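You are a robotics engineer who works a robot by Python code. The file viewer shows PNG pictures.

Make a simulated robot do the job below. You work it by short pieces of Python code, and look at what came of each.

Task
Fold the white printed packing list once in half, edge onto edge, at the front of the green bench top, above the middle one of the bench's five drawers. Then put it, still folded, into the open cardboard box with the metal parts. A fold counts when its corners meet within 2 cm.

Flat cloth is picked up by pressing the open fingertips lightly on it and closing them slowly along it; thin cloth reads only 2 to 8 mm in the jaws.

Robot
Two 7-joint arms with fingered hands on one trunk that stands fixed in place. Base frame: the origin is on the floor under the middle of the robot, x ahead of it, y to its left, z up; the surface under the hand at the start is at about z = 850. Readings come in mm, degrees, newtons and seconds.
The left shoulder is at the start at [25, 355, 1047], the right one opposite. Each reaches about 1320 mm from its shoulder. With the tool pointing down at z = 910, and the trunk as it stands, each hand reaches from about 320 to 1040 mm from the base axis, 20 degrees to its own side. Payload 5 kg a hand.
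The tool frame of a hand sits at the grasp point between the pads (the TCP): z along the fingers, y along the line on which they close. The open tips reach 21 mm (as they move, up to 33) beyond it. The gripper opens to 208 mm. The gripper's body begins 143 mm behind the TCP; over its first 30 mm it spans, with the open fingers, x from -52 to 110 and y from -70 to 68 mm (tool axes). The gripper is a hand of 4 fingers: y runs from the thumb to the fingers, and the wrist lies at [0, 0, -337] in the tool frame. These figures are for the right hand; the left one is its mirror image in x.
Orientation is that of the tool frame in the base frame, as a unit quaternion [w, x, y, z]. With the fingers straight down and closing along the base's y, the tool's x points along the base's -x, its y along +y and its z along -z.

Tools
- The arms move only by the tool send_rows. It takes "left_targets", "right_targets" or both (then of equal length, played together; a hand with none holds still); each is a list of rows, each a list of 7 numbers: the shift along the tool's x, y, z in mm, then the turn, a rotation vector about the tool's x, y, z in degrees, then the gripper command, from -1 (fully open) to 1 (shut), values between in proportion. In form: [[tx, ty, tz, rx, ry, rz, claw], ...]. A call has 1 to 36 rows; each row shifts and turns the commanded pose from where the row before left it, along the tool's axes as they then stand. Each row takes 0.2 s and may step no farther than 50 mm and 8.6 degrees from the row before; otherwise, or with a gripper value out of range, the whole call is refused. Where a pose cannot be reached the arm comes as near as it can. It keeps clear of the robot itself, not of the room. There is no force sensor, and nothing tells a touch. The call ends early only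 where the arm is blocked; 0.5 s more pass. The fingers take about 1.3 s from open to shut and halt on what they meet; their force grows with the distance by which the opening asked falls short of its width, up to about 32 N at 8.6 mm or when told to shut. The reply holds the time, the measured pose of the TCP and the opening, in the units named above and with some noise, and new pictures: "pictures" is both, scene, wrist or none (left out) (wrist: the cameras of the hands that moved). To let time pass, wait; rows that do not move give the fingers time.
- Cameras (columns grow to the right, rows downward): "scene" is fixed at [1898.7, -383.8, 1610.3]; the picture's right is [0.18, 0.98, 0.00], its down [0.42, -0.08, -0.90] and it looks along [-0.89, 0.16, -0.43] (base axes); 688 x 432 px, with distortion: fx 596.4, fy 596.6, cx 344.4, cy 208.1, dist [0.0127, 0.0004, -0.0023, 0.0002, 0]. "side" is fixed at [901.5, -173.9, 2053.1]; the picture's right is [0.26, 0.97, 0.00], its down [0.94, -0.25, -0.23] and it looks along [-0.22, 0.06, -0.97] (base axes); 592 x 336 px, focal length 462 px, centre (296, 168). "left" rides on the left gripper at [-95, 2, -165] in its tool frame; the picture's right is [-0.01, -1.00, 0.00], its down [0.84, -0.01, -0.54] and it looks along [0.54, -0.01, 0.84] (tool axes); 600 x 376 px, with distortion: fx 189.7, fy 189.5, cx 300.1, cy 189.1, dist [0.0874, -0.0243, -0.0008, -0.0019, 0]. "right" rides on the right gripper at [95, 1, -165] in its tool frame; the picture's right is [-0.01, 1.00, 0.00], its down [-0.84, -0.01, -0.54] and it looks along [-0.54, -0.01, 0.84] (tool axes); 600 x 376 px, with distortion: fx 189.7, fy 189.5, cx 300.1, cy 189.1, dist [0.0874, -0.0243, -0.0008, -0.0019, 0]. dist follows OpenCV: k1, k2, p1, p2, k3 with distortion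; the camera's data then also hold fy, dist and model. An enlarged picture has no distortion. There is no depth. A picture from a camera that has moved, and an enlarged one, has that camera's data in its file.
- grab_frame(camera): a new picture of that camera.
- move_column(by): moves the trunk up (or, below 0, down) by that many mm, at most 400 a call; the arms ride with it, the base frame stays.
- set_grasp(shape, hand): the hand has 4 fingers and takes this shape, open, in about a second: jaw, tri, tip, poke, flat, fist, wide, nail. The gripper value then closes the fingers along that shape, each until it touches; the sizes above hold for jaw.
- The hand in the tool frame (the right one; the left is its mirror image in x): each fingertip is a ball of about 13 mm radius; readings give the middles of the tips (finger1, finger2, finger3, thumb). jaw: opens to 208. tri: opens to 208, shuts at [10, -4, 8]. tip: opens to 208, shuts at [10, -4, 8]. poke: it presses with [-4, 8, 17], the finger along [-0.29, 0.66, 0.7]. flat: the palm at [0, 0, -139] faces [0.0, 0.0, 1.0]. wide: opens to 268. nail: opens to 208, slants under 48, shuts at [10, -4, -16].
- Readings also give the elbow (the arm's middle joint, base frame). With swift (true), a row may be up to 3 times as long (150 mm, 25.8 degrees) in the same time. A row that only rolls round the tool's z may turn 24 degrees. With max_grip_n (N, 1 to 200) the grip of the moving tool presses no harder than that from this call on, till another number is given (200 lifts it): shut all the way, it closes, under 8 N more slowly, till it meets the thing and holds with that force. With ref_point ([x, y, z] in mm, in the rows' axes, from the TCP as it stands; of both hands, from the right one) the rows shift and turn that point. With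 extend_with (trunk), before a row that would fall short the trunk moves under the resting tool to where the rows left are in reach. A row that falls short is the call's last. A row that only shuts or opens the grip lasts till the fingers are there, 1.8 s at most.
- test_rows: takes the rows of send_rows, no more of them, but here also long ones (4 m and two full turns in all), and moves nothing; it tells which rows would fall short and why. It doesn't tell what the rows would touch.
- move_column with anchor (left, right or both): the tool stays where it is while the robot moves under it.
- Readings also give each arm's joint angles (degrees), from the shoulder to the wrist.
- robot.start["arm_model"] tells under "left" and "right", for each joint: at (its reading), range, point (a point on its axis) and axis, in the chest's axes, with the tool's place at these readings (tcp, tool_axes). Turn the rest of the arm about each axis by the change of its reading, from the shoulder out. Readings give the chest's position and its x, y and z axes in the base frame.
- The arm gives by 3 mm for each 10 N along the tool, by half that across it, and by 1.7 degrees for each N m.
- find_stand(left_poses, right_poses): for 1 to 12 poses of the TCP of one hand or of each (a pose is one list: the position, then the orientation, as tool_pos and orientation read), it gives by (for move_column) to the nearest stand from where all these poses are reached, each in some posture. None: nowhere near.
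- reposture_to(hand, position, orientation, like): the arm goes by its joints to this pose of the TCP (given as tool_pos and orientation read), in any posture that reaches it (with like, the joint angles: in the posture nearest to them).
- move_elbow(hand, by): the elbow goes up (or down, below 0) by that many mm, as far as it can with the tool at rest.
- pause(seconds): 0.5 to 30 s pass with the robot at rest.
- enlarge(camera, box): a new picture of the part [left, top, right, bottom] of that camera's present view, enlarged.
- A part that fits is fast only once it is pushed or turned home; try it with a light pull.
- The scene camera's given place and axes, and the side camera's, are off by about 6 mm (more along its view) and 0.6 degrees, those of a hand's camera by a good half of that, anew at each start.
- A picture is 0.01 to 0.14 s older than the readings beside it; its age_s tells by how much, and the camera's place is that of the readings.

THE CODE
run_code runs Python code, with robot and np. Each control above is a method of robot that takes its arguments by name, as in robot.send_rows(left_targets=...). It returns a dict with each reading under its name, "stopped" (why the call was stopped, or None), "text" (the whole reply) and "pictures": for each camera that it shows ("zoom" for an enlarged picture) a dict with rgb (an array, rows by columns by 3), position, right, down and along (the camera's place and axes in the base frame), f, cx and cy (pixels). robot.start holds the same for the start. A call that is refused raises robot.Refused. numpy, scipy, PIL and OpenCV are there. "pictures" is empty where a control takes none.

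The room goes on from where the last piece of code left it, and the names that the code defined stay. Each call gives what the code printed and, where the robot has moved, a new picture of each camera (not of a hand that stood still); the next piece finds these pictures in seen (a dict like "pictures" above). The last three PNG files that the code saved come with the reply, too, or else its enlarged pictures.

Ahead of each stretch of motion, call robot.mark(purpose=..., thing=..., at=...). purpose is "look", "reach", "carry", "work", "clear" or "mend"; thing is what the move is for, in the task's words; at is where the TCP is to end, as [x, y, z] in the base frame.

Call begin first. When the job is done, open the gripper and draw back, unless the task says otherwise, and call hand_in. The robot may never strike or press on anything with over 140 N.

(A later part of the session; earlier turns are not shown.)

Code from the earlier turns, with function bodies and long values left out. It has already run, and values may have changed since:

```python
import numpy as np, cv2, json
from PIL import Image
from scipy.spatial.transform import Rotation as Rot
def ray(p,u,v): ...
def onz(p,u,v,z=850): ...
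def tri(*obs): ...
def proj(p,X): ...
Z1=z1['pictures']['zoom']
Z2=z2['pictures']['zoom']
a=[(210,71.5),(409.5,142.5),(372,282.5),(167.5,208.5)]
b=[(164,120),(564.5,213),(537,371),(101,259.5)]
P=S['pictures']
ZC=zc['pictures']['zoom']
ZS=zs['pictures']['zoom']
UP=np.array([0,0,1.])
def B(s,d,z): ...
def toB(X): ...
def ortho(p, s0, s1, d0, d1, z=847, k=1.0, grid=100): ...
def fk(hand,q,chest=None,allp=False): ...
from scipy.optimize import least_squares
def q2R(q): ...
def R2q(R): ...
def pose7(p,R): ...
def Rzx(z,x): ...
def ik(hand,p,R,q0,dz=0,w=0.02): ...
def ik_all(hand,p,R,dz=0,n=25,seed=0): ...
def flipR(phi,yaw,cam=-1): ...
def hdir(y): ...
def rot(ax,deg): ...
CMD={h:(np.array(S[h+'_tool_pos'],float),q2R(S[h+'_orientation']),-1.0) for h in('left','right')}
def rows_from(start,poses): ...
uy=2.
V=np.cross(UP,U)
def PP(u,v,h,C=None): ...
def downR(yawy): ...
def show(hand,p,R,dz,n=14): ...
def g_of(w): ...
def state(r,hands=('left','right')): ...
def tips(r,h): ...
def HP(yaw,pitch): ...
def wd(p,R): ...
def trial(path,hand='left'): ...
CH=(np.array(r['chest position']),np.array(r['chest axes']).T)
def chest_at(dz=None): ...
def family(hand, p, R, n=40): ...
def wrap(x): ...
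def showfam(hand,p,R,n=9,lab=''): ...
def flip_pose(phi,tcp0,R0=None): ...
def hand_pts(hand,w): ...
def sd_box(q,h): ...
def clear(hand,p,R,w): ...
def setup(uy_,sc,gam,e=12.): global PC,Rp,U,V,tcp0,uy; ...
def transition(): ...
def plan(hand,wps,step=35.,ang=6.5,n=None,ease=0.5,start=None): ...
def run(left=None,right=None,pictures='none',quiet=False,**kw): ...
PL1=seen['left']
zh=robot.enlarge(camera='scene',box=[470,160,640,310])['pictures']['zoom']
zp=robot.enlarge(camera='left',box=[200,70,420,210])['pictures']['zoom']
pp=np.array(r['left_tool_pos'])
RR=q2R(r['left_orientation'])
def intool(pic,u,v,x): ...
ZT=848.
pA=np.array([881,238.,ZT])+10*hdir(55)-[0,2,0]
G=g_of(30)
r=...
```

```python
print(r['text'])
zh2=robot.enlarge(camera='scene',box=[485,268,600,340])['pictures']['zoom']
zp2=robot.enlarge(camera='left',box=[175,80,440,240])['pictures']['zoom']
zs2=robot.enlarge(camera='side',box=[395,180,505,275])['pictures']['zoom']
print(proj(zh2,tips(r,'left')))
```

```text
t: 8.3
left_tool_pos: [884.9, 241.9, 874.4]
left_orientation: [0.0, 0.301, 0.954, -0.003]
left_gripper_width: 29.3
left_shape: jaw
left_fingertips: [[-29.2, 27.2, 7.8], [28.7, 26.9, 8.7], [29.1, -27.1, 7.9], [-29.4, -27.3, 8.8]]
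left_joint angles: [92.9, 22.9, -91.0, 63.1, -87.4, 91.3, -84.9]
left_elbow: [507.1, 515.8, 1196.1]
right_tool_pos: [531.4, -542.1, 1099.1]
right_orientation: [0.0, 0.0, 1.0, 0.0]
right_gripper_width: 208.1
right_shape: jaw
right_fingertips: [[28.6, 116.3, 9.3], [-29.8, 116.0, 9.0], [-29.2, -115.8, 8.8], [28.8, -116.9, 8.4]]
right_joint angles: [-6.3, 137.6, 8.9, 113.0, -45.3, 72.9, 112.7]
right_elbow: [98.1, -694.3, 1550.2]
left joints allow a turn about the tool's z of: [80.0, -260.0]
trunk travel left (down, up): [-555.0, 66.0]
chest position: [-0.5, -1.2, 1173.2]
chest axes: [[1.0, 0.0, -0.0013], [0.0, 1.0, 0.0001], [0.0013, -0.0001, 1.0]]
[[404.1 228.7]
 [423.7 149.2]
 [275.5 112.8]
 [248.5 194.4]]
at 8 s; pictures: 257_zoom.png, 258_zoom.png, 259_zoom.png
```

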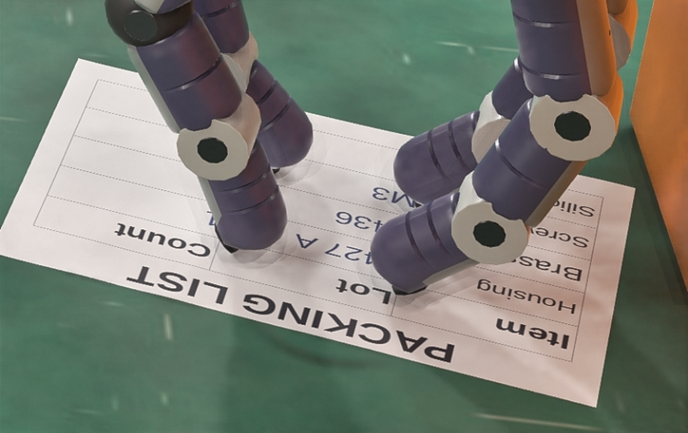

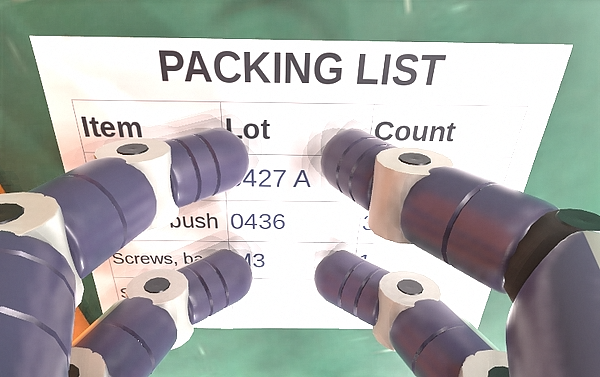

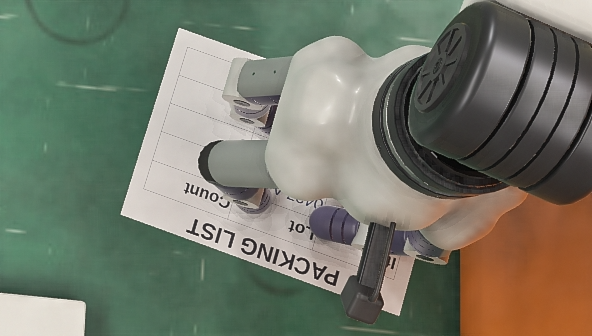

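```python
print(tri((zp,58,46.5),(zp2,29,35.5)),tri((zp,553.5,51),(zp2,573.5,44)))
for z in(848,850):
    C_,D_=[onz(zp2,*q,z) for q in[(29,35.5),(573.5,44)]]; print(z,C_,D_,np.linalg.norm(C_-D_))
ZT=850.; setup(-10,-180,45)
dstart=CMD['left'][0].copy(); dend=PP(5,0,0); dend[2]=dstart[2]
def dragpose(t): return (dstart+(dend-dstart)*t,HP(55+(uy-55)*t,90),G)
robot.mark(purpose='carry',thing='packing list',at=[float(x) for x in dend])
r=run(left=[dragpose(t) for t in(0.008,0.025,0.05,0.08,0.11,0.13)])
zp3=robot.enlarge(camera='left',box=[175,80,440,240])['pictures']['zoom']
```

```text
(array([1000.8,  281.6,  849.5]), [0.7, 0.7]) (array([884. , 113.6, 857.8]), [0.8, 0.8])
848 [1000.5  282.5  848. ] [879.1 110.  848. ] 210.96576531967625
850 [1000.1  281.6  850. ] [880.  110.9 850. ] 208.74156115183567
left pos [842.7 187.7 873.8] err [ 0.5 -0.7  2.8] ang [ 0.2 -0.4  0.1] w 29.1 q [93.6, 22.7, -92.1, 71.8, -87.1, 90.1, -84.3] elb [505.3, 518.4, 1205.9]
   tips [[-28.6, 26.6, 7.3], [28.8, 26.6, 7.9], [28.9, -26.4, 7.5], [-29.4, -26.3, 7.6]]
t 10.0 stopped None chest [0.2, -0.0, 1178.0]
at 10 s; pictures: scene, left, side, 261_zoom.png
```

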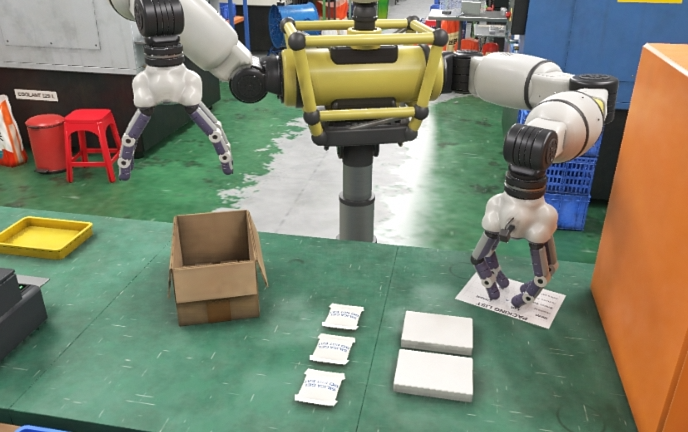

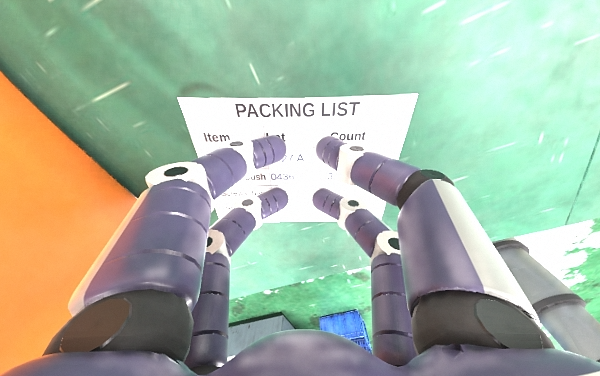

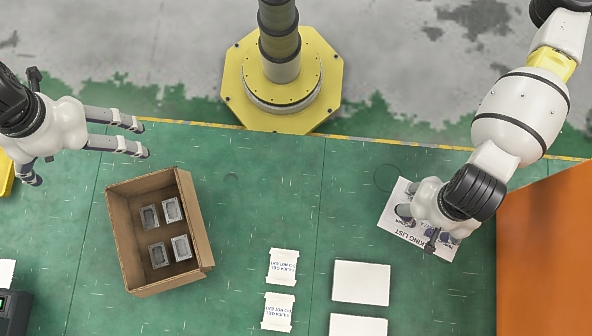

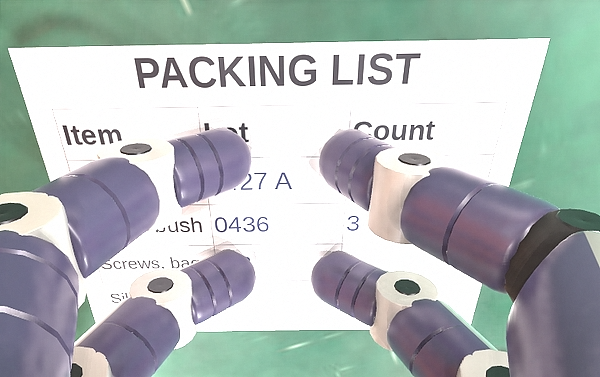

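```python
def sheet_from_CD(pic,c,d,z=849):
    C_,D_=onz(pic,*c,z),onz(pic,*d,z); u=(C_-D_)/np.linalg.norm(C_-D_); v=np.cross(UP,u)
    return (C_+D_)/2+74*v,np.degrees(np.arctan2(u[1],u[0])),np.linalg.norm(C_-D_)
def rel(r,cen):
    return (cen-np.array(r['left_tool_pos']))@q2R(r['left_orientation'])
s3=sheet_from_CD(zp3,(8,47.5),(549.5,38)); print(s3,rel(r,s3[0]))
r=run(left=plan('left',[dragpose(0.5)],step=36,ease=0.7))
zp4=robot.enlarge(camera='left',box=[140,70,440,250])['pictures']['zoom']
```

```text
(array([842.3, 190.4, 849. ]), np.float64(48.35247771784144), np.float64(209.51427416993857)) [ 2.3  1.5 24.8]
left pos [716.1  27.8 873.7] err [ 0.7 -1.8  2.7] ang [ 0.5 -0.3  0.1] w 29.9 q [93.5, 15.6, -90.9, 85.8, -87.1, 90.6, -87.3] elb [519.6, 458.1, 1205.1]
   tips [[-29.1, 27.8, 8.4], [28.9, 28.0, 7.3], [29.0, -28.0, 9.6], [-29.9, -27.9, 9.3]]
t 12.0 stopped None chest [0.3, -0.1, 1177.9]
at 12 s; pictures: scene, left, side, 264_zoom.png
```

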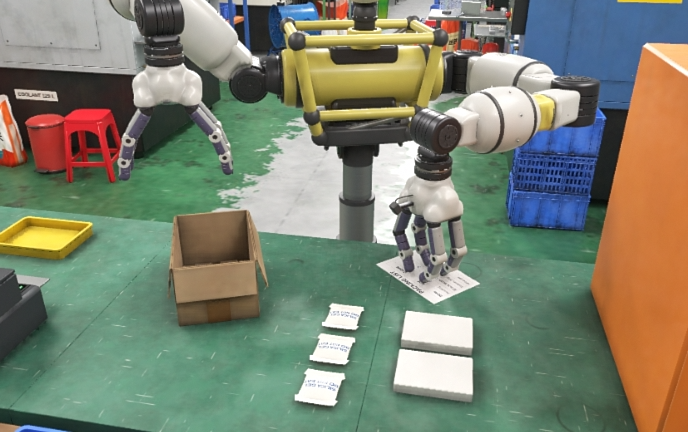

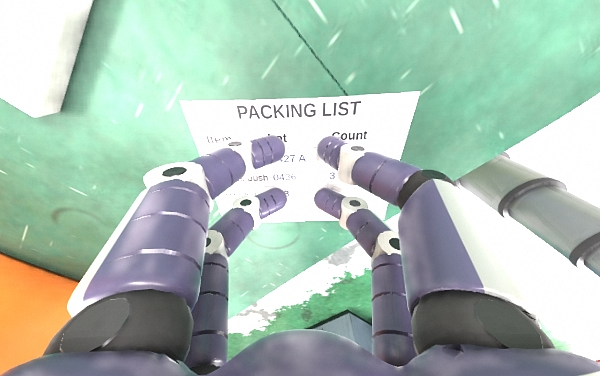

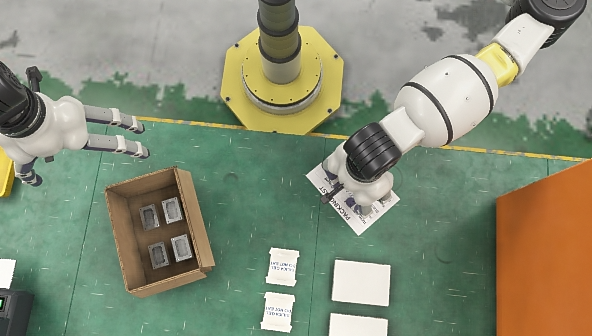

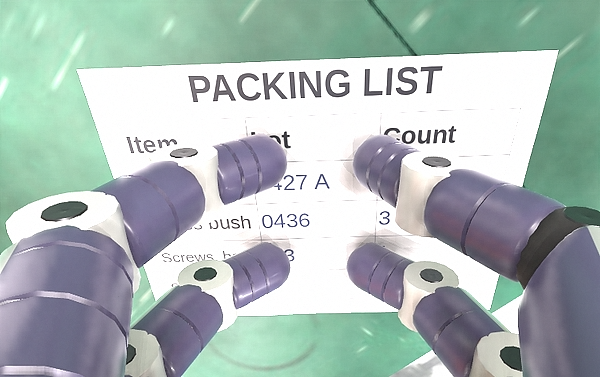

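```python
s4=sheet_from_CD(zp4,(76,69),(559,50)); print(s4,rel(r,s4[0]))
PL4=seen['left']
Image.fromarray(ortho(PL4,-350,450,-100,300,z=849.5,k=1.3,grid=50)).save('o1.png')
Image.fromarray(ortho(PL1,-350,450,-100,300,z=849.5,k=1.3,grid=50)).save('o2.png')
Image.fromarray(ortho(P['left'],-350,450,-100,300,z=849.5,k=1.3,grid=50)).save('o3.png')
```

```text
(array([713.9,  32.6, 849. ]), np.float64(25.42438399309026), np.float64(210.15543556660606)) [ 5.1 -0.4 24.7]
at 12 s; pictures: o1.png, o2.png, o3.png
```

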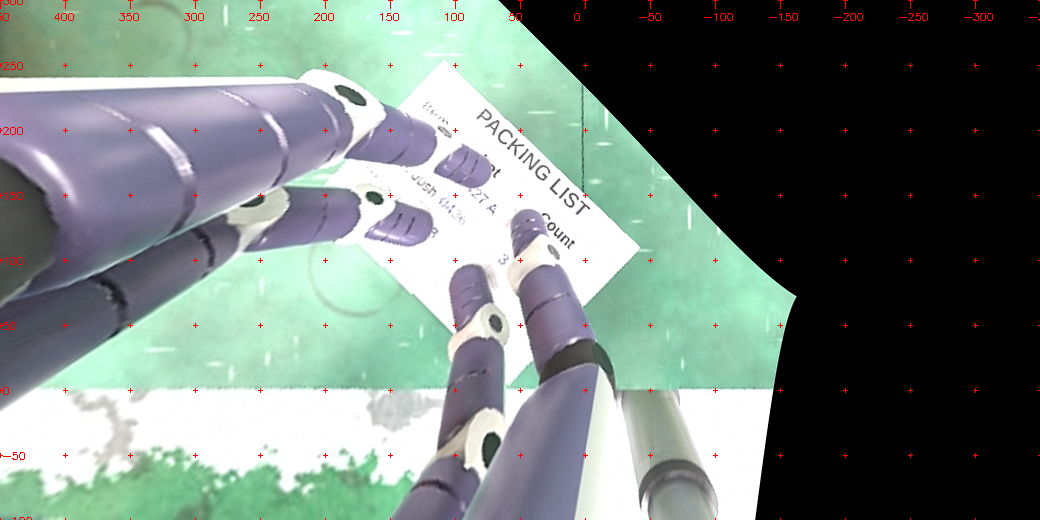

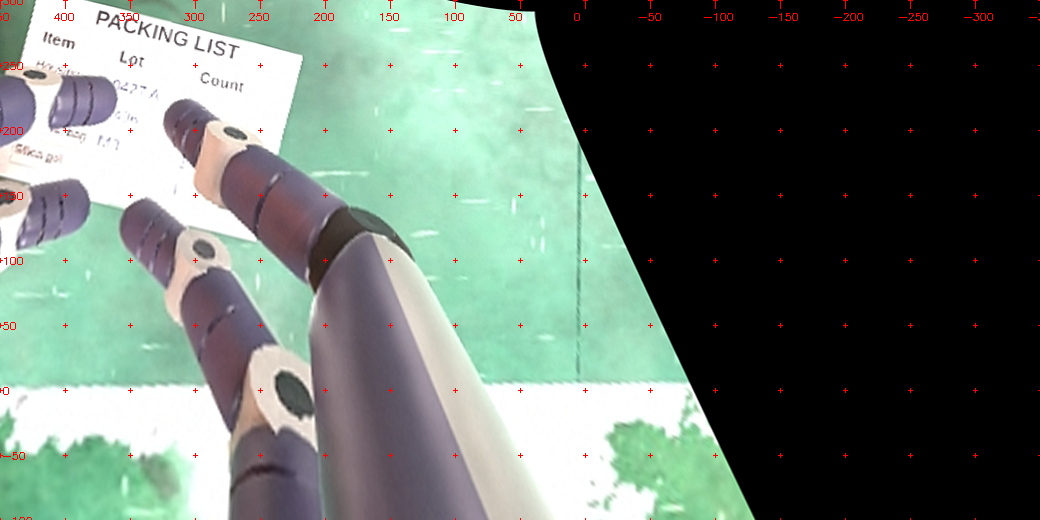

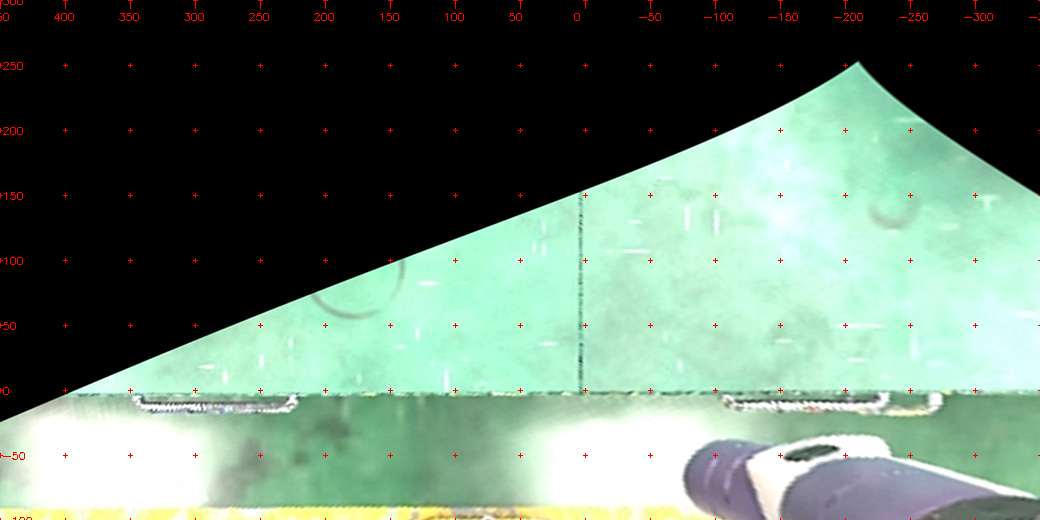

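```python
PC=B(-180,40,ZT)
dend=PC-5*V; dend[2]=dstart[2]
pl=plan('left',[(dend,HP(-13.5,90),G)],step=34,ease=0.8)
print(len(pl),np.min([clear('left',p,R,30) for p,R,g in pl],0),trial(pl))
robot.mark(purpose='carry',thing='packing list',at=[float(x) for x in dend])
r=run(left=pl)
zp5=robot.enlarge(camera='left',box=[140,70,460,260])['pictures']['zoom']
zh5=robot.enlarge(camera='scene',box=[270,205,400,290])['pictures']['zoom']
zs5=robot.enlarge(camera='side',box=[190,80,320,200])['pictures']['zoom']
```

```text
11 [ -6.  34. 308.  78.] every row is in reach
left pos [ 537.2 -187.1  873.4] err [0.6 1.3 2.4] ang [ 0.3 -0.  -0.1] w 30.3 q [93.3, -4.1, -89.4, 89.1, -86.9, 90.7, -100.4] elb [524.7, 282.2, 1204.7]
   tips [[-29.1, 27.8, 8.4], [28.9, 28.0, 7.3], [29.0, -28.0, 9.6], [-28.3, -27.7, 8.4]]
t 14.7 stopped None chest [0.3, 0.2, 1177.9]
at 15 s; pictures: scene, left, side, 268_zoom.png, 269_zoom.png, 270_zoom.png
```

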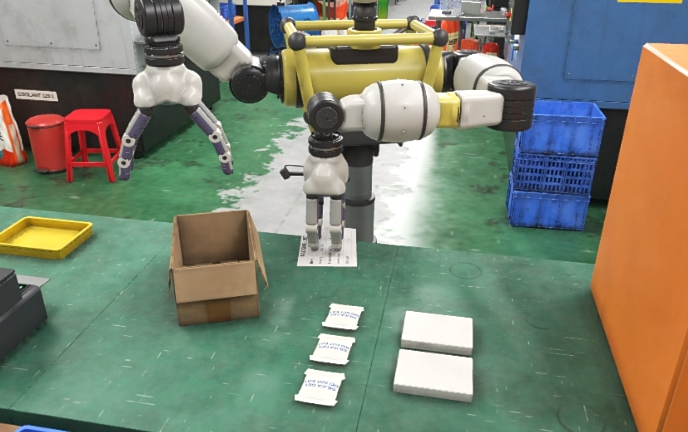

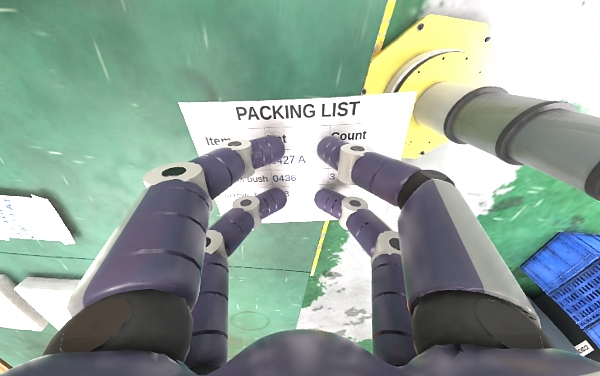

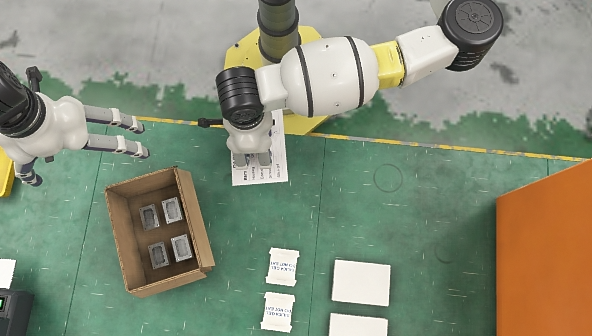

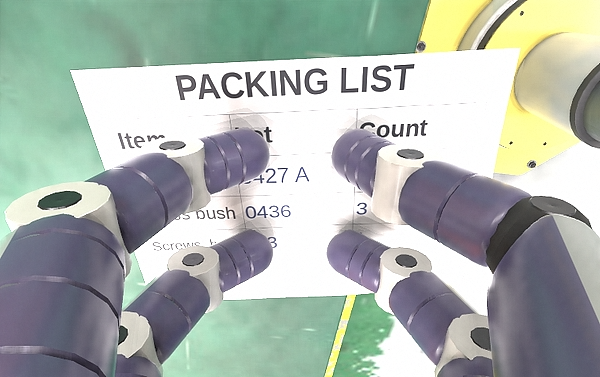

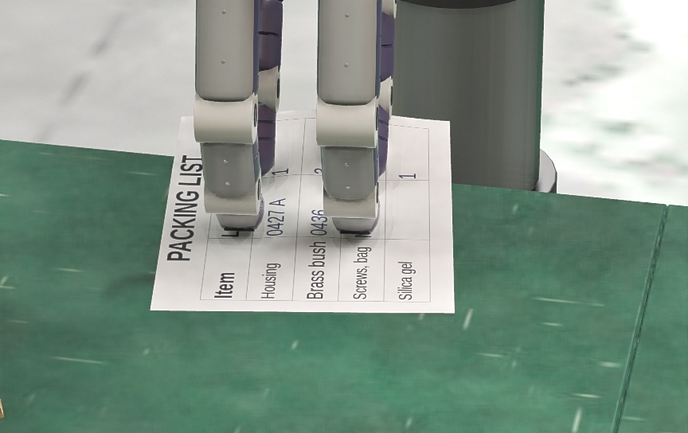

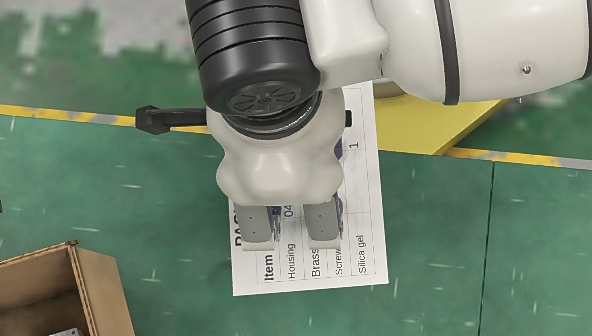

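```python
s5=sheet_from_CD(zp5,(70,69),(521.5,48)); print(s5,toB(s5[0]))
# known points from the hand camera
def corners(c,yaw):
    u=hdir(yaw);v=np.cross(UP,u); return [c-105*u+74*v,c+105*u+74*v,c+105*u-74*v,c-105*u-74*v] # A,B,C,D
K0=corners(np.array([880.5,238.3,849.5]),55.0); K5=corners(np.array([*s5[0][:2],849.5]),s5[1])
obs={'side':[(Z1,a[i],K0[i]) for i in range(4)]+[(zs5,(388.5,283.5),K5[1]),(zs5,(233,295.5),K5[2]),(ZS,(428,152),B(2,0,849.5))],
     'scene':[(Z2,b[i],K0[i]) for i in range(4)]+[(zh5,(454.5,313),K5[1]),(zh5,(150,310.5),K5[2]),(zh5,(668,205),B(2,0,849.5))]}
CAL={}
def fix(p,x):
    M=Rot.from_rotvec(np.radians(x[:3])).as_matrix(); q=dict(p)
    q['position']=np.array(p['position'])+x[3:]
    for k in('right','down','along'): q[k]=M@np.array(p[k])
    return q
for cam,ob in obs.items():
    def f(x):
        res=[]
        for p,uv,X in ob:
            o,d=ray(fix(p,x),*uv); e=(X-o)-d*((X-o)@d); res+=list(e/1.0)
        return np.r_[res,x[:3]/0.6,x[3:]/7]
    s=least_squares(f,np.zeros(6)); CAL[cam]=s.x; print(cam,np.round(s.x,2).tolist(),np.linalg.norm(s.fun[:-6].reshape(-1,3),axis=1))
def Zm(cam,box):
    p=robot.enlarge(camera=cam,box=box)['pictures']['zoom']; return fix(p,CAL[cam]) if cam in CAL else p
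h5=fix(zh5,CAL['scene'])
print('A',K5[0],proj(h5,K5[0]),'seen (449,121)  D',K5[3],proj(h5,K5[3]),'seen (180,117)',proj(h5,K5[0]+[0,0,-5]))
from scipy.optimize import minimize
def elastica(m,x,h,phi,n=50,th0=None):
    # far edge fixed at u=105, clamp at material -m, at (x,h), turned by phi
    L=105+m; ds=L/n
    def xy(t): return 105-np.cumsum(np.cos(t))*ds,np.cumsum(np.sin(t))*ds
    def En(t):
        d=np.diff(np.r_[0,t,np.radians(phi)]); d[0]*=0; return 0.5*(d**2).sum()/ds*100
    t0=np.radians(phi)*np.clip(np.linspace(-0.8,1,n),0,1) if th0 is None else th0
    def solve(x,h,t0):
        return minimize(En,t0,constraints=[{'type':'eq','fun':lambda t:np.array([xy(t)[0][-1]-x,xy(t)[1][-1]-h])},{'type':'ineq','fun':lambda t:xy(t)[1]+0.01}],method='SLSQP',options={'maxiter':400,'ftol':1e-10})
    s=solve(x,h,t0); H=(solve(x+0.3,h,s.x).fun-s.fun)/0.3; Vv=-(solve(x,h+0.3,s.x).fun-s.fun)/0.3
    X,Y=xy(s.x); return s.x,X,Y,H,Vv,np.abs(np.diff(s.x)).max()/ds
for m in(52,72):
    th0=None
    for phi in(30,60,90,110,125,140,150):
        x,h=-m*np.cos(np.radians(phi)),m*np.sin(np.radians(phi))
        th0,X,Y,H,Vv,k=elastica(m,x,h,phi,th0=th0)
        print(m,phi,'clamp %.0f %.0f'%(x,h),'H %.3f V %.3f'%(H,Vv),'umin %.0f top %.0f'%(X.min(),Y.max()),'lift-off %.0f'%X[np.argmax(Y>0.3)],'rmin %.0f'%(1/k))
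```

```text
(array([ 536.3, -182.6,  849. ]), np.float64(-10.384806206797153), np.float64(210.42694101009008)) [-179.6   38.6  849. ]
side [-0.06, 0.05, -0.06, -1.53, 1.83, -2.91] [0.7 1.2 0.2 0.7 0.8 0.6 1.7]
scene [0.34, 0.04, 0.27, -0.09, 1.01, 0.87] [0.7 0.3 0.5 0.4 0.2 0.1 0.1]
A [446.3 -90.9 849.5] [[450.7 115. ]] seen (449,121)  D [ 419.6 -236.5  849.5] [[180.5 112.7]] seen (180,117) [[450.6 123.1]]
52 30 clamp -45 26 H 0.258 V 0.089 umin -45 top 26 lift-off 99 rmin 59
52 60 clamp -26 45 H 0.252 V 0.184 umin -26 top 45 lift-off 8 rmin 28
52 90 clamp -0 52 H 0.185 V 0.267 umin -8 top 52 lift-off 11 rmin 19
52 110 clamp 18 49 H 0.127 V 0.314 umin -4 top 49 lift-off 14 rmin 15
52 125 clamp 30 43 H 0.075 V 0.343 umin -1 top 43 lift-off 14 rmin 13
52 140 clamp 40 33 H 0.016 V 0.367 umin 2 top 33 lift-off 14 rmin 12
52 150 clamp 45 26 H -0.025 V 0.377 umin 4 top 26 lift-off 17 rmin 11
72 30 clamp -62 36 H 0.159 V 0.049 umin -62 top 36 lift-off 9 rmin 78
72 60 clamp -36 62 H 0.133 V 0.098 umin -36 top 62 lift-off 13 rmin 39
72 90 clamp -0 72 H 0.098 V 0.141 umin -11 top 72 lift-off 17 rmin 26
72 110 clamp 25 68 H 0.067 V 0.166 umin -5 top 68 lift-off 20 rmin 21
72 125 clamp 41 59 H 0.040 V 0.182 umin -1 top 59 lift-off 20 rmin 18
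72 140 clamp 55 46 H 0.009 V 0.194 umin 2 top 46 lift-off 24 rmin 16
72 150 clamp 62 36 H -0.014 V 0.199 umin 5 top 36 lift-off 24 rmin 15
at 15 s; pictures: none, as the robot has not moved
```

```python
uy=-10.4;U=hdir(uy);V=np.cross(UP,U);PC=np.array([536.3,-182.6,ZT])
def toP(X):
    X=np.asarray(X,float)-PC; return np.stack([X@U,X@V,X@UP],-1)
def hand_pts(hand,w):
    sx=1 if hand=='right' else -1
    ww=[0,29,104,208]
    ch=[(13+w/2,8,14.5),(np.interp(w,ww,[41,52,78,108]),np.interp(w,ww,[-11,-14,-22,-24]),16),(np.interp(w,ww,[64,72,84,92]),np.interp(w,ww,[-58,-63,-70,-72]),17),(52,-128,18)]
    pts=[]
    for x in(29,-29):
        for sy in(1,-1):
            for a_,b_ in zip(ch[:-1],ch[1:]):
                for t in(0,.33,.66):
                    y,z,rr=np.array(a_)*(1-t)+np.array(b_)*t; pts.append([x,sy*y,z,rr])
    for x in(-38,38):
        for y in(-54,54):
            for z in(-140,-175,-205): pts.append([x,y,z,19])
    pts+= [[sx*97,0,-165,20],[sx*70,0,-180,14],[0,0,-260,50],[0,0,-337,60]]
    return np.array(pts,float)
def world_pts(hand,p,R,g):
    hp=hand_pts(hand,104*(1-g)); return p+hp[:,:3]@R.T,hp[:,3]
def clear_paper(hand,p,R,g):
    X,rr=world_pts(hand,p,R,g); return (sd_box(toP(X),np.array([105,74,3]))-rr).min().round(0)
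def clear_hands(l,rg):
    X,a_=world_pts('left',*l);Y,b_=world_pts('right',*rg)
    return (np.linalg.norm(X[:,None]-Y[None],axis=2)-a_[:,None]-b_[None]).min().round(0)
def clr(h,pl): return np.min([clear(h,p,R,104*(1-g)) for p,R,g in pl],0)
Rp=Rzx(hdir(uy-45),-hdir(uy+45))
pin_in=PP(-52,55,0); pin_out=PP(-93,14,0)
tcp0=(pin_in+pin_out)/2-8*Rp[:,2]
print('pinch pts',toB(pin_in),toB(pin_out))
GO=g_of(38)
pre_p=tcp0-76*Rp[:,2]+[0,0,8]
qa,_=ik('left',PP(0,-3,70),CMD['left'][1],np.array(r['left_joint angles']))
qb,_=ik('left',pre_p,Rp,np.array([50,25,-112,135,-52,-72,-92.])); print(qa,qb)
cp=[PP(0,-3,62),PP(-25,-25,110),PP(-170,-20,110),pre_p]
wl=[(CMD['left'][0]+[0,0,20],CMD['left'][1],G)]
for t in np.linspace(0,1,11)[1:]:
    R=fk('left',qa+(qb-qa)*t,CH)[1] if t<1 else Rp
    p=(1-t)**3*cp[0]+3*t*(1-t)**2*cp[1]+3*t*t*(1-t)*cp[2]+t**3*cp[3]
    wl.append((p,R,G+(GO-G)*t))
plL=plan('left',wl,step=35,ang=7.2,ease=0.35)
print(len(plL),[int(clear_paper('left',*x)) for x in plL]); print([int(clear('left',p,R,36)[0]) for p,R,g in plL],clr('left',plL),min(wd(p,R) for p,R,g in plL))
# holder
Rh=rot(V,-8)@downR(uy+180)
tipc=np.array([0,116.5,8.5])
print(Rh.round(2))
def hold_pose(h): return (PP(96,-39,13+h)-Rh@tipc,Rh,-1.0)
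wr=[(np.array([640,-370,1085.]),rot(UP,-28)@rot(V,-3)@downR(uy+180),-1.),hold_pose(125),hold_pose(30)]
plR=plan('right',wr,n=len(plL))
print(len(plR),clr('right',plR),clr('right',[hold_pose(0)]),min(clear_hands(l,rg) for l,rg in zip(plL,plR)))
print([ (ph,clear_hands(flip_pose(ph,tcp0)+(1,),hold_pose(0)),clear('left',*flip_pose(ph,tcp0),0)[0]) for ph in(0,90,110,120,130,140,145,150)])
t=robot.test_rows(left_targets=rows_from(CMD['left'],plL),right_targets=rows_from(CMD['right'],plR)); print(t['text'])
```

```text
pinch pts [-134.9  -22.5  850. ] [-182.6  -55.4  850. ]
[  95.8   -3.7  -86.8   89.   -84.4   92.9 -100.5] [  58.1   39.8 -115.4  139.6  -56.5  -54.1  -81.1]
26 [16, 28, 38, 42, 43, 42, 42, 42, 40, 39, 35, 29, 23, 16, 6, -4, -4, 7, -1, -6, -10, -11, -10, 1, 14, 26]
[19, 31, 41, 44, 45, 45, 45, 44, 43, 42, 38, 35, 34, 35, 44, 38, 38, 45, 49, 55, 60, 62, 65, 68, 69, 71] [ 19.  59. 333.  93.] 409
[[-0.2 -1.   0.1]
 [-1.   0.2 -0. ]
 [ 0.  -0.1 -1. ]]
26 [ 29. 129. 580.  25.] [ -1. 113. 580.  25.] 108.0
[(0, np.float64(132.0), np.float64(8.0)), (90, np.float64(45.0), np.float64(37.0)), (110, np.float64(16.0), np.float64(30.0)), (120, np.float64(9.0), np.float64(20.0)), (130, np.float64(4.0), np.float64(8.0)), (140, np.float64(-1.0), np.float64(-5.0)), (145, np.float64(-1.0), np.float64(-13.0)), (150, np.float64(-3.0), np.float64(-23.0))]
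every row is in reach
left fingertips at the last pose, as now bent (base frame): [[452.0, -57.0, 831.0], [404.0, -90.0, 831.0], [405.0, -91.0, 887.0], [452.0, -57.0, 887.0]]
right fingertips at the last pose, as now bent (base frame): [[619.0, -267.0, 892.0], [629.0, -210.0, 892.0], [855.0, -252.0, 925.0], [845.0, -309.0, 926.0]]
at 15 s; pictures: scene, side
```

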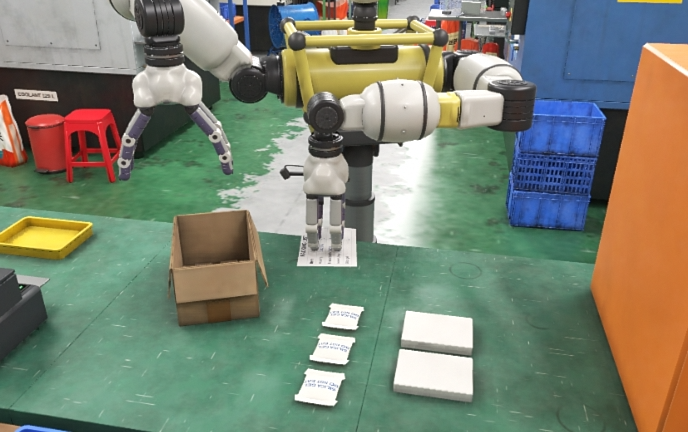

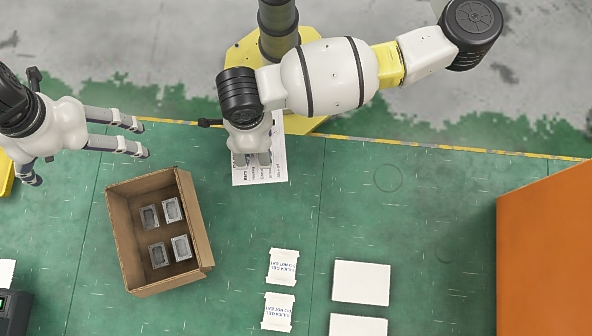

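```python
Rs=[fk('left',qa+(qb-qa)*t,CH)[1] for t in np.linspace(0,1,11)[1:-1]]+[Rp]
best=[]
for c1 in[(-25,-25,110),(-60,-25,110)]:
  for u2 in(-190,-210,-230):
    for v2 in(-40,0,40):
      for h2 in(70,100,130):
        cp=[PP(0,-3,62),PP(*c1),PP(u2,v2,h2),pre_p]
        wl=[(CMD['left'][0]+[0,0,20],CMD['left'][1],G)]
        for t,R in zip(np.linspace(0,1,11)[1:],Rs):
            wl.append(((1-t)**3*cp[0]+3*t*(1-t)**2*cp[1]+3*t*t*(1-t)*cp[2]+t**3*cp[3],R,G+(GO-G)*t))
        pl=plan('left',wl,step=35,ang=7.2,ease=0.35)
        best.append((min(clear_paper('left',*x) for x in pl[2:]),min(wd(p,R) for p,R,g in pl),c1,u2,v2,h2,pl))
good=sorted([x for x in best if x[0]>=14],key=lambda x:-x[1])
for x in good[:6]: print(x[:6],trial(x[6])[:150])
```

```text
at 15 s; pictures: none, as the robot has not moved
```

```python
print([x[:6] for x in sorted(best,key=lambda x:-x[0])[:4]])
for p,R,g in sorted(best,key=lambda x:-x[0])[0][6][12:]:
    print(toP(p).round(0),'yaw %.0f pitch %.0f roll-y'%(np.degrees(np.arctan2(R[1,2],R[0,2])),-np.degrees(np.arcsin(R[2,2]))),R[:,1].round(2),clear_paper('left',p,R,g),wd(p,R))
```

```text
[(np.float64(8.0), 409, (-60, -25, 110), -230, 40, 130), (np.float64(7.0), 409, (-25, -25, 110), -230, 40, 130), (np.float64(6.0), 409, (-60, -25, 110), -210, 40, 130), (np.float64(6.0), 409, (-60, -25, 110), -230, 40, 100)]
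[-130.   20.   98.] yaw -110 pitch 21 roll-y [ 0.8 -0.  -0.6] 31.0 549
[-139.   25.   96.] yaw -107 pitch 16 roll-y [ 0.7 -0.  -0.7] 25.0 528
[-147.   32.   93.] yaw -103 pitch 12 roll-y [ 0.7 -0.  -0.7] 23.0 509
[-154.   38.   88.] yaw -99 pitch 8 roll-y [ 0.6  0.  -0.8] 27.0 490
[-158.   44.   83.] yaw -95 pitch 4 roll-y [ 0.5  0.  -0.8] 32.0 474
[-160.   51.   77.] yaw -91 pitch 2 roll-y [ 0.5  0.  -0.9] 24.0 459
[-161.   57.   70.] yaw -86 pitch -0 roll-y [ 0.4  0.  -0.9] 17.0 446
[-162.   63.   62.] yaw -81 pitch -2 roll-y [ 0.3  0.  -0.9] 14.0 434
[-159.   69.   53.] yaw -76 pitch -2 roll-y [ 0.3  0.  -1. ] 14.0 425
[-155.   75.   44.] yaw -72 pitch -3 roll-y [ 0.2  0.  -1. ] 10.0 419
[-151.   80.   35.] yaw -67 pitch -2 roll-y [ 0.1  0.  -1. ] 8.0 414
[-145.   85.   26.] yaw -63 pitch -2 roll-y [ 0.1  0.  -1. ] 11.0 410
[-139.   90.   17.] yaw -59 pitch -1 roll-y [ 0.  0. -1.] 17.0 409
[-132.   94.    8.] yaw -55 pitch -0 roll-y [ 0.  0. -1.] 26.0 409
at 15 s; pictures: none, as the robot has not moved
```

```python
pos=[(-3,-4,75),(-22,-6,95),(-58,-5,108),(-105,0,112),(-145,10,105),(-170,22,90),(-182,35,68),(-182,47,45),(-174,57,24),(-160,62,8)]
wl=[(CMD['left'][0]+[0,0,22],CMD['left'][1],G)]+[(PP(*q),R,G+(GO-G)*t) for q,R,t in zip(pos,Rs,np.linspace(0,1,11)[1:])]
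plL=plan('left',wl,step=35,ang=7.2,ease=0.35)
print(len(plL),[int(clear_paper('left',*x)) for x in plL],clr('left',plL),min(wd(p,R) for p,R,g in plL))
plR=plan('right',wr,n=len(plL))
print(len(plR),clr('right',plR),min(clear_hands(l,rg) for l,rg in zip(plL,plR)))
ext=[(tcp0+[0,0,8],Rp,GO)]+[flip_pose(ph,tcp0)+(1,) for ph in(15,30,45,60,80,100,120,140)]
n=len(plL)+len(ext)
t=robot.test_rows(left_targets=rows_from(CMD['left'],plL+ext),right_targets=rows_from(CMD['right'],plR+[hold_pose(0)]*len(ext))); print(n,t['text'])
```

```text
26 [17, 28, 36, 43, 48, 53, 56, 59, 59, 58, 54, 45, 39, 32, 33, 32, 23, 19, 19, 22, 23, 21, 20, 19, 20, 21] [ 20.  60. 355.  93.] 403
26 [ 29. 129. 580.  25.] 107.0
35 every row is in reach
left fingertips at the last pose, as now bent (base frame): [[568.0, -133.0, 905.0], [591.0, -179.0, 932.0], [626.0, -186.0, 889.0], [603.0, -139.0, 863.0]]
right fingertips at the last pose, as now bent (base frame): [[619.0, -267.0, 862.0], [629.0, -210.0, 862.0], [855.0, -252.0, 895.0], [845.0, -309.0, 896.0]]
at 15 s; pictures: scene, side
```

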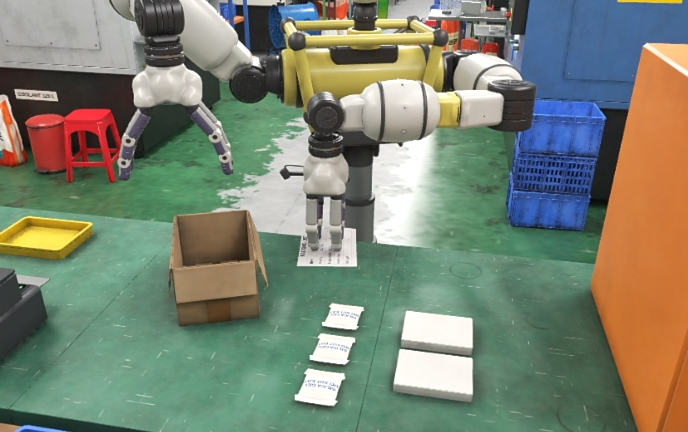

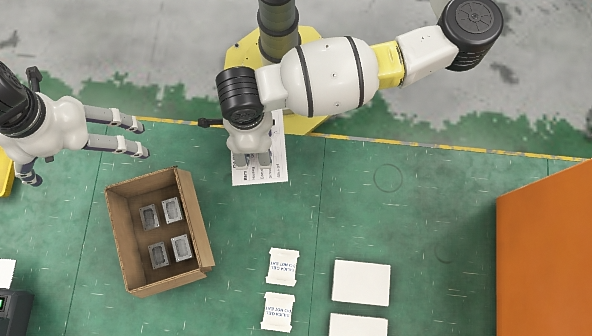

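```python
robot.mark(purpose='reach',thing='packing list: left hand to its overhanging corner, right hand to its far edge',at=[float(x) for x in tcp0])
r=run(left=plL,right=plR)
zh6=Zm('scene',[270,195,400,285]); zs6=Zm('side',[190,80,320,200])
```

```text
left pos [390.5 -93.4 859.4] err [ 0.4 -0.7  1.4] ang [ 0.1 -0.2 -0.1] w 36.9 q [-22.3, 15.9, -38.2, 140.5, -146.9, 27.8, -32.5] elb [-139.7, 472.5, 704.9]
   tips [[-28.4, 32.0, 9.0], [29.2, 30.8, 8.8], [29.4, -31.6, 9.0], [-28.7, -31.7, 8.6]]
right pos [ 735.4 -259.2  917.7] err [-0.6 -0.3  0.1] ang [ 0.2  0.1 -0.2] w 208.1 q [-59.4, 146.7, 56.9, 100.9, -74.6, 68.8, 69.7] elb [412.0, -609.0, 1383.6]
   tips [[28.6, 116.3, 9.3], [-29.8, 116.0, 9.0], [-29.2, -115.8, 8.8], [28.8, -116.9, 8.4]]
t 20.7 stopped None chest [0.4, 1.3, 1178.1]
at 21 s; pictures: scene, right, left, side, 277_zoom.png, 278_zoom.png
```

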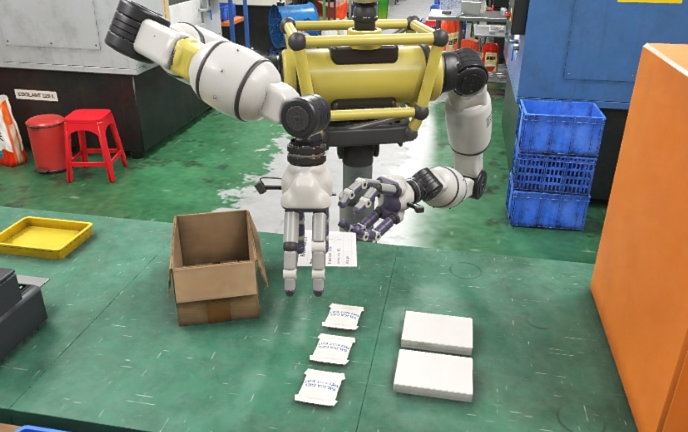

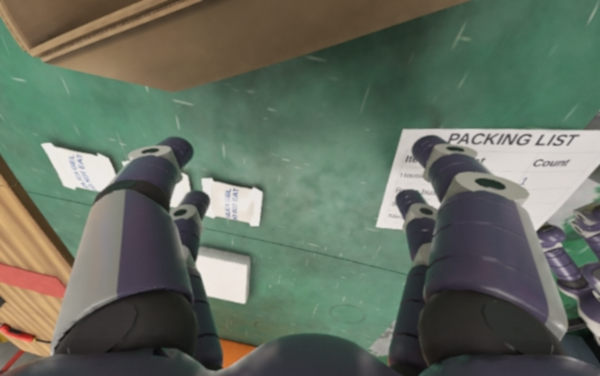

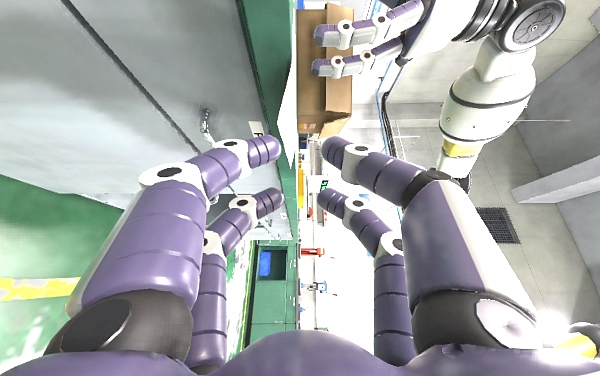

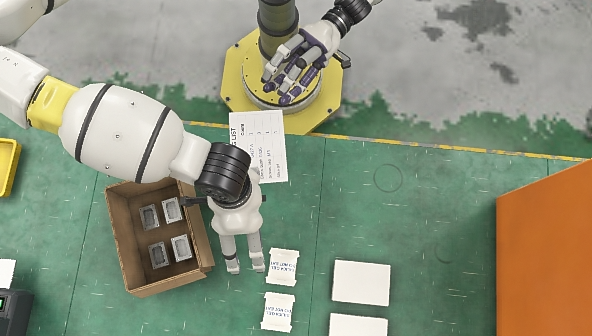

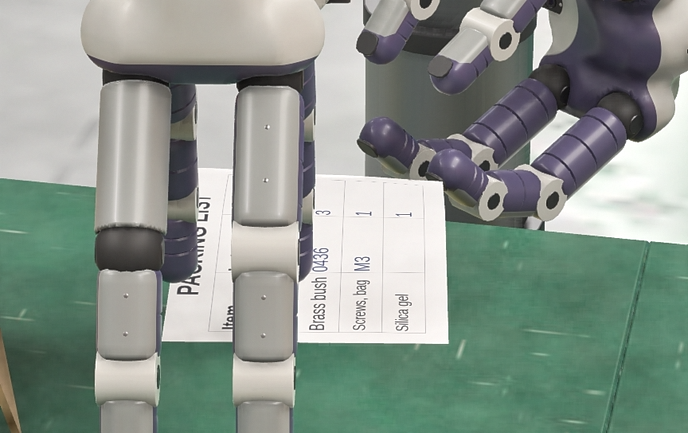

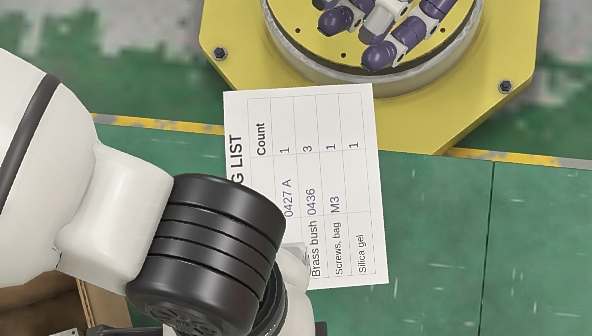

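```python
zl6=Zm('left',[240,20,360,210]); zr6=Zm('right',[360,110,600,250]); zl7=Zm('left',[260,120,330,190])
A_=tri((zh6,443.5,181.5),(zs6,372,83)); print('A',A_,toP(A_[0]))
print('B',toP(onz(zs6,389,283.5,849.5)),toP(onz(zh6,449.5,344.5,849.5)),'D',toP(onz(zs6,223,91,845)))
print(proj(zl6,A_[0]),proj(zl7,A_[0]))
```

```text
A (array([449.2, -91.8, 834.8]), [0.2, 0.2]) [-102.1   73.6  -15.2]
B [105.8  74.6  -0.5] [105.8  74.4  -0.5] D [-102.   -73.4   -5. ]
[[251.7 192.2]] [[200.6   1.5]]
at 21 s; pictures: 280_zoom.png, 281_zoom.png, 282_zoom.png
```

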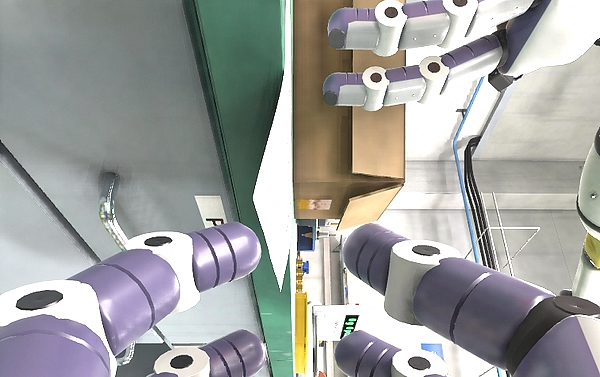

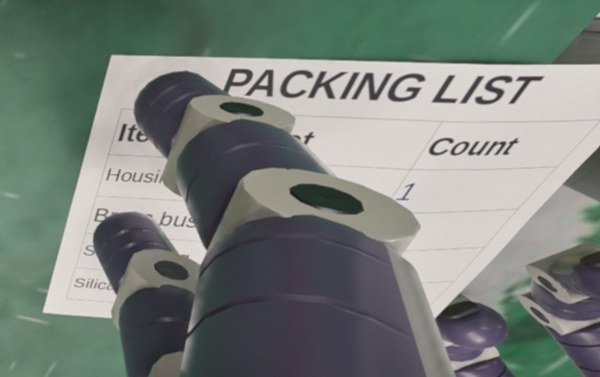

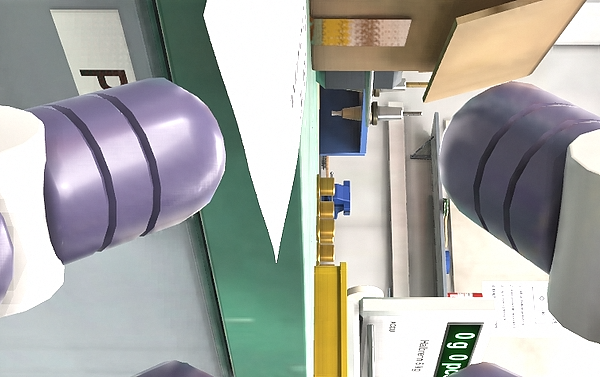

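```python
print('right cam C,B',toP(onz(zr6,110,54.5,849.5)),toP(onz(zr6,42,313,849.5)),'tips',toP(tips(r,'right')))
hx=tri((zl6,112,178),(ZC,108,66)); print('handle left post',hx,toB(hx[0]))
tg=tcp0+[0,0,-5]
wl=[(PP(-150,60,-4),Rp,GO),(tg,Rp,GO)]
plL=plan('left',wl,step=16,ease=0.6)
plR=plan('right',[hold_pose(2)],n=len(plL),ease=0.9)
print(len(plL),clr('left',plL),[wd(p,R) for p,R,g in plL])
robot.mark(purpose='reach',thing='packing list: pinch its overhanging corner, hold its far edge',at=[float(x) for x in tg])
r=run(left=plL,right=plR)
print(toP(tips(r,'right')),toP(tips(r,'left')))
zh7=Zm('scene',[270,195,400,285]); zs7=Zm('side',[190,80,320,200]); zl8=Zm('left',[220,90,380,240])
```

```text
right cam C,B [104.9 -71.9  -0.5] [104.9  77.8  -0.5] tips [[ 95.6 -67.4  42.5]
 [ 96.1  -9.   43. ]
 [325.7 -10.7  74.9]
 [326.5 -68.7  75.3]]
handle left post (array([ 494.9, -190.6,  721.7]), [2.9, 2.9]) [-201.8    2.7  721.7]
7 [  8.  -6. 489. 223.] [412, 421, 429, 439, 450, 460, 467]
left pos [ 467.4 -129.6  844.9] err [ 0.7 -0.6 -0.1] ang [-0.   0.1 -0.3] w 36.9 q [-14.5, 8.8, -36.2, 132.1, -142.4, 31.4, -35.1] elb [-75.8, 412.8, 678.7]
   tips [[-28.4, 32.0, 9.0], [29.2, 30.8, 8.8], [29.4, -31.6, 9.0], [-28.7, -31.7, 8.6]]
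right pos [ 736.  -260.3  889.6] err [ 0.  -1.4 -0. ] ang [ 0.2  0.2 -0.2] w 208.1 q [-61.5, 146.7, 56.6, 101.4, -76.8, 67.4, 70.9] elb [420.0, -608.3, 1369.2]
   tips [[28.6, 116.3, 9.3], [-29.8, 116.0, 9.0], [-29.2, -115.8, 8.8], [28.8, -116.9, 8.4]]
t 22.8 stopped None chest [0.6, 1.2, 1178.4]
[[ 96.3 -68.4  14.7]
 [ 96.8 -10.   15.2]
 [326.5 -11.7  46.5]
 [327.3 -69.7  46.9]] [[-50.9  53.2 -37.1]
 [-91.9  12.9 -35.9]
 [-91.9  12.6  26.5]
 [-50.8  53.8  26.6]]
at 23 s; pictures: scene, right, left, side, 284_zoom.png, 285_zoom.png, 286_zoom.png
```

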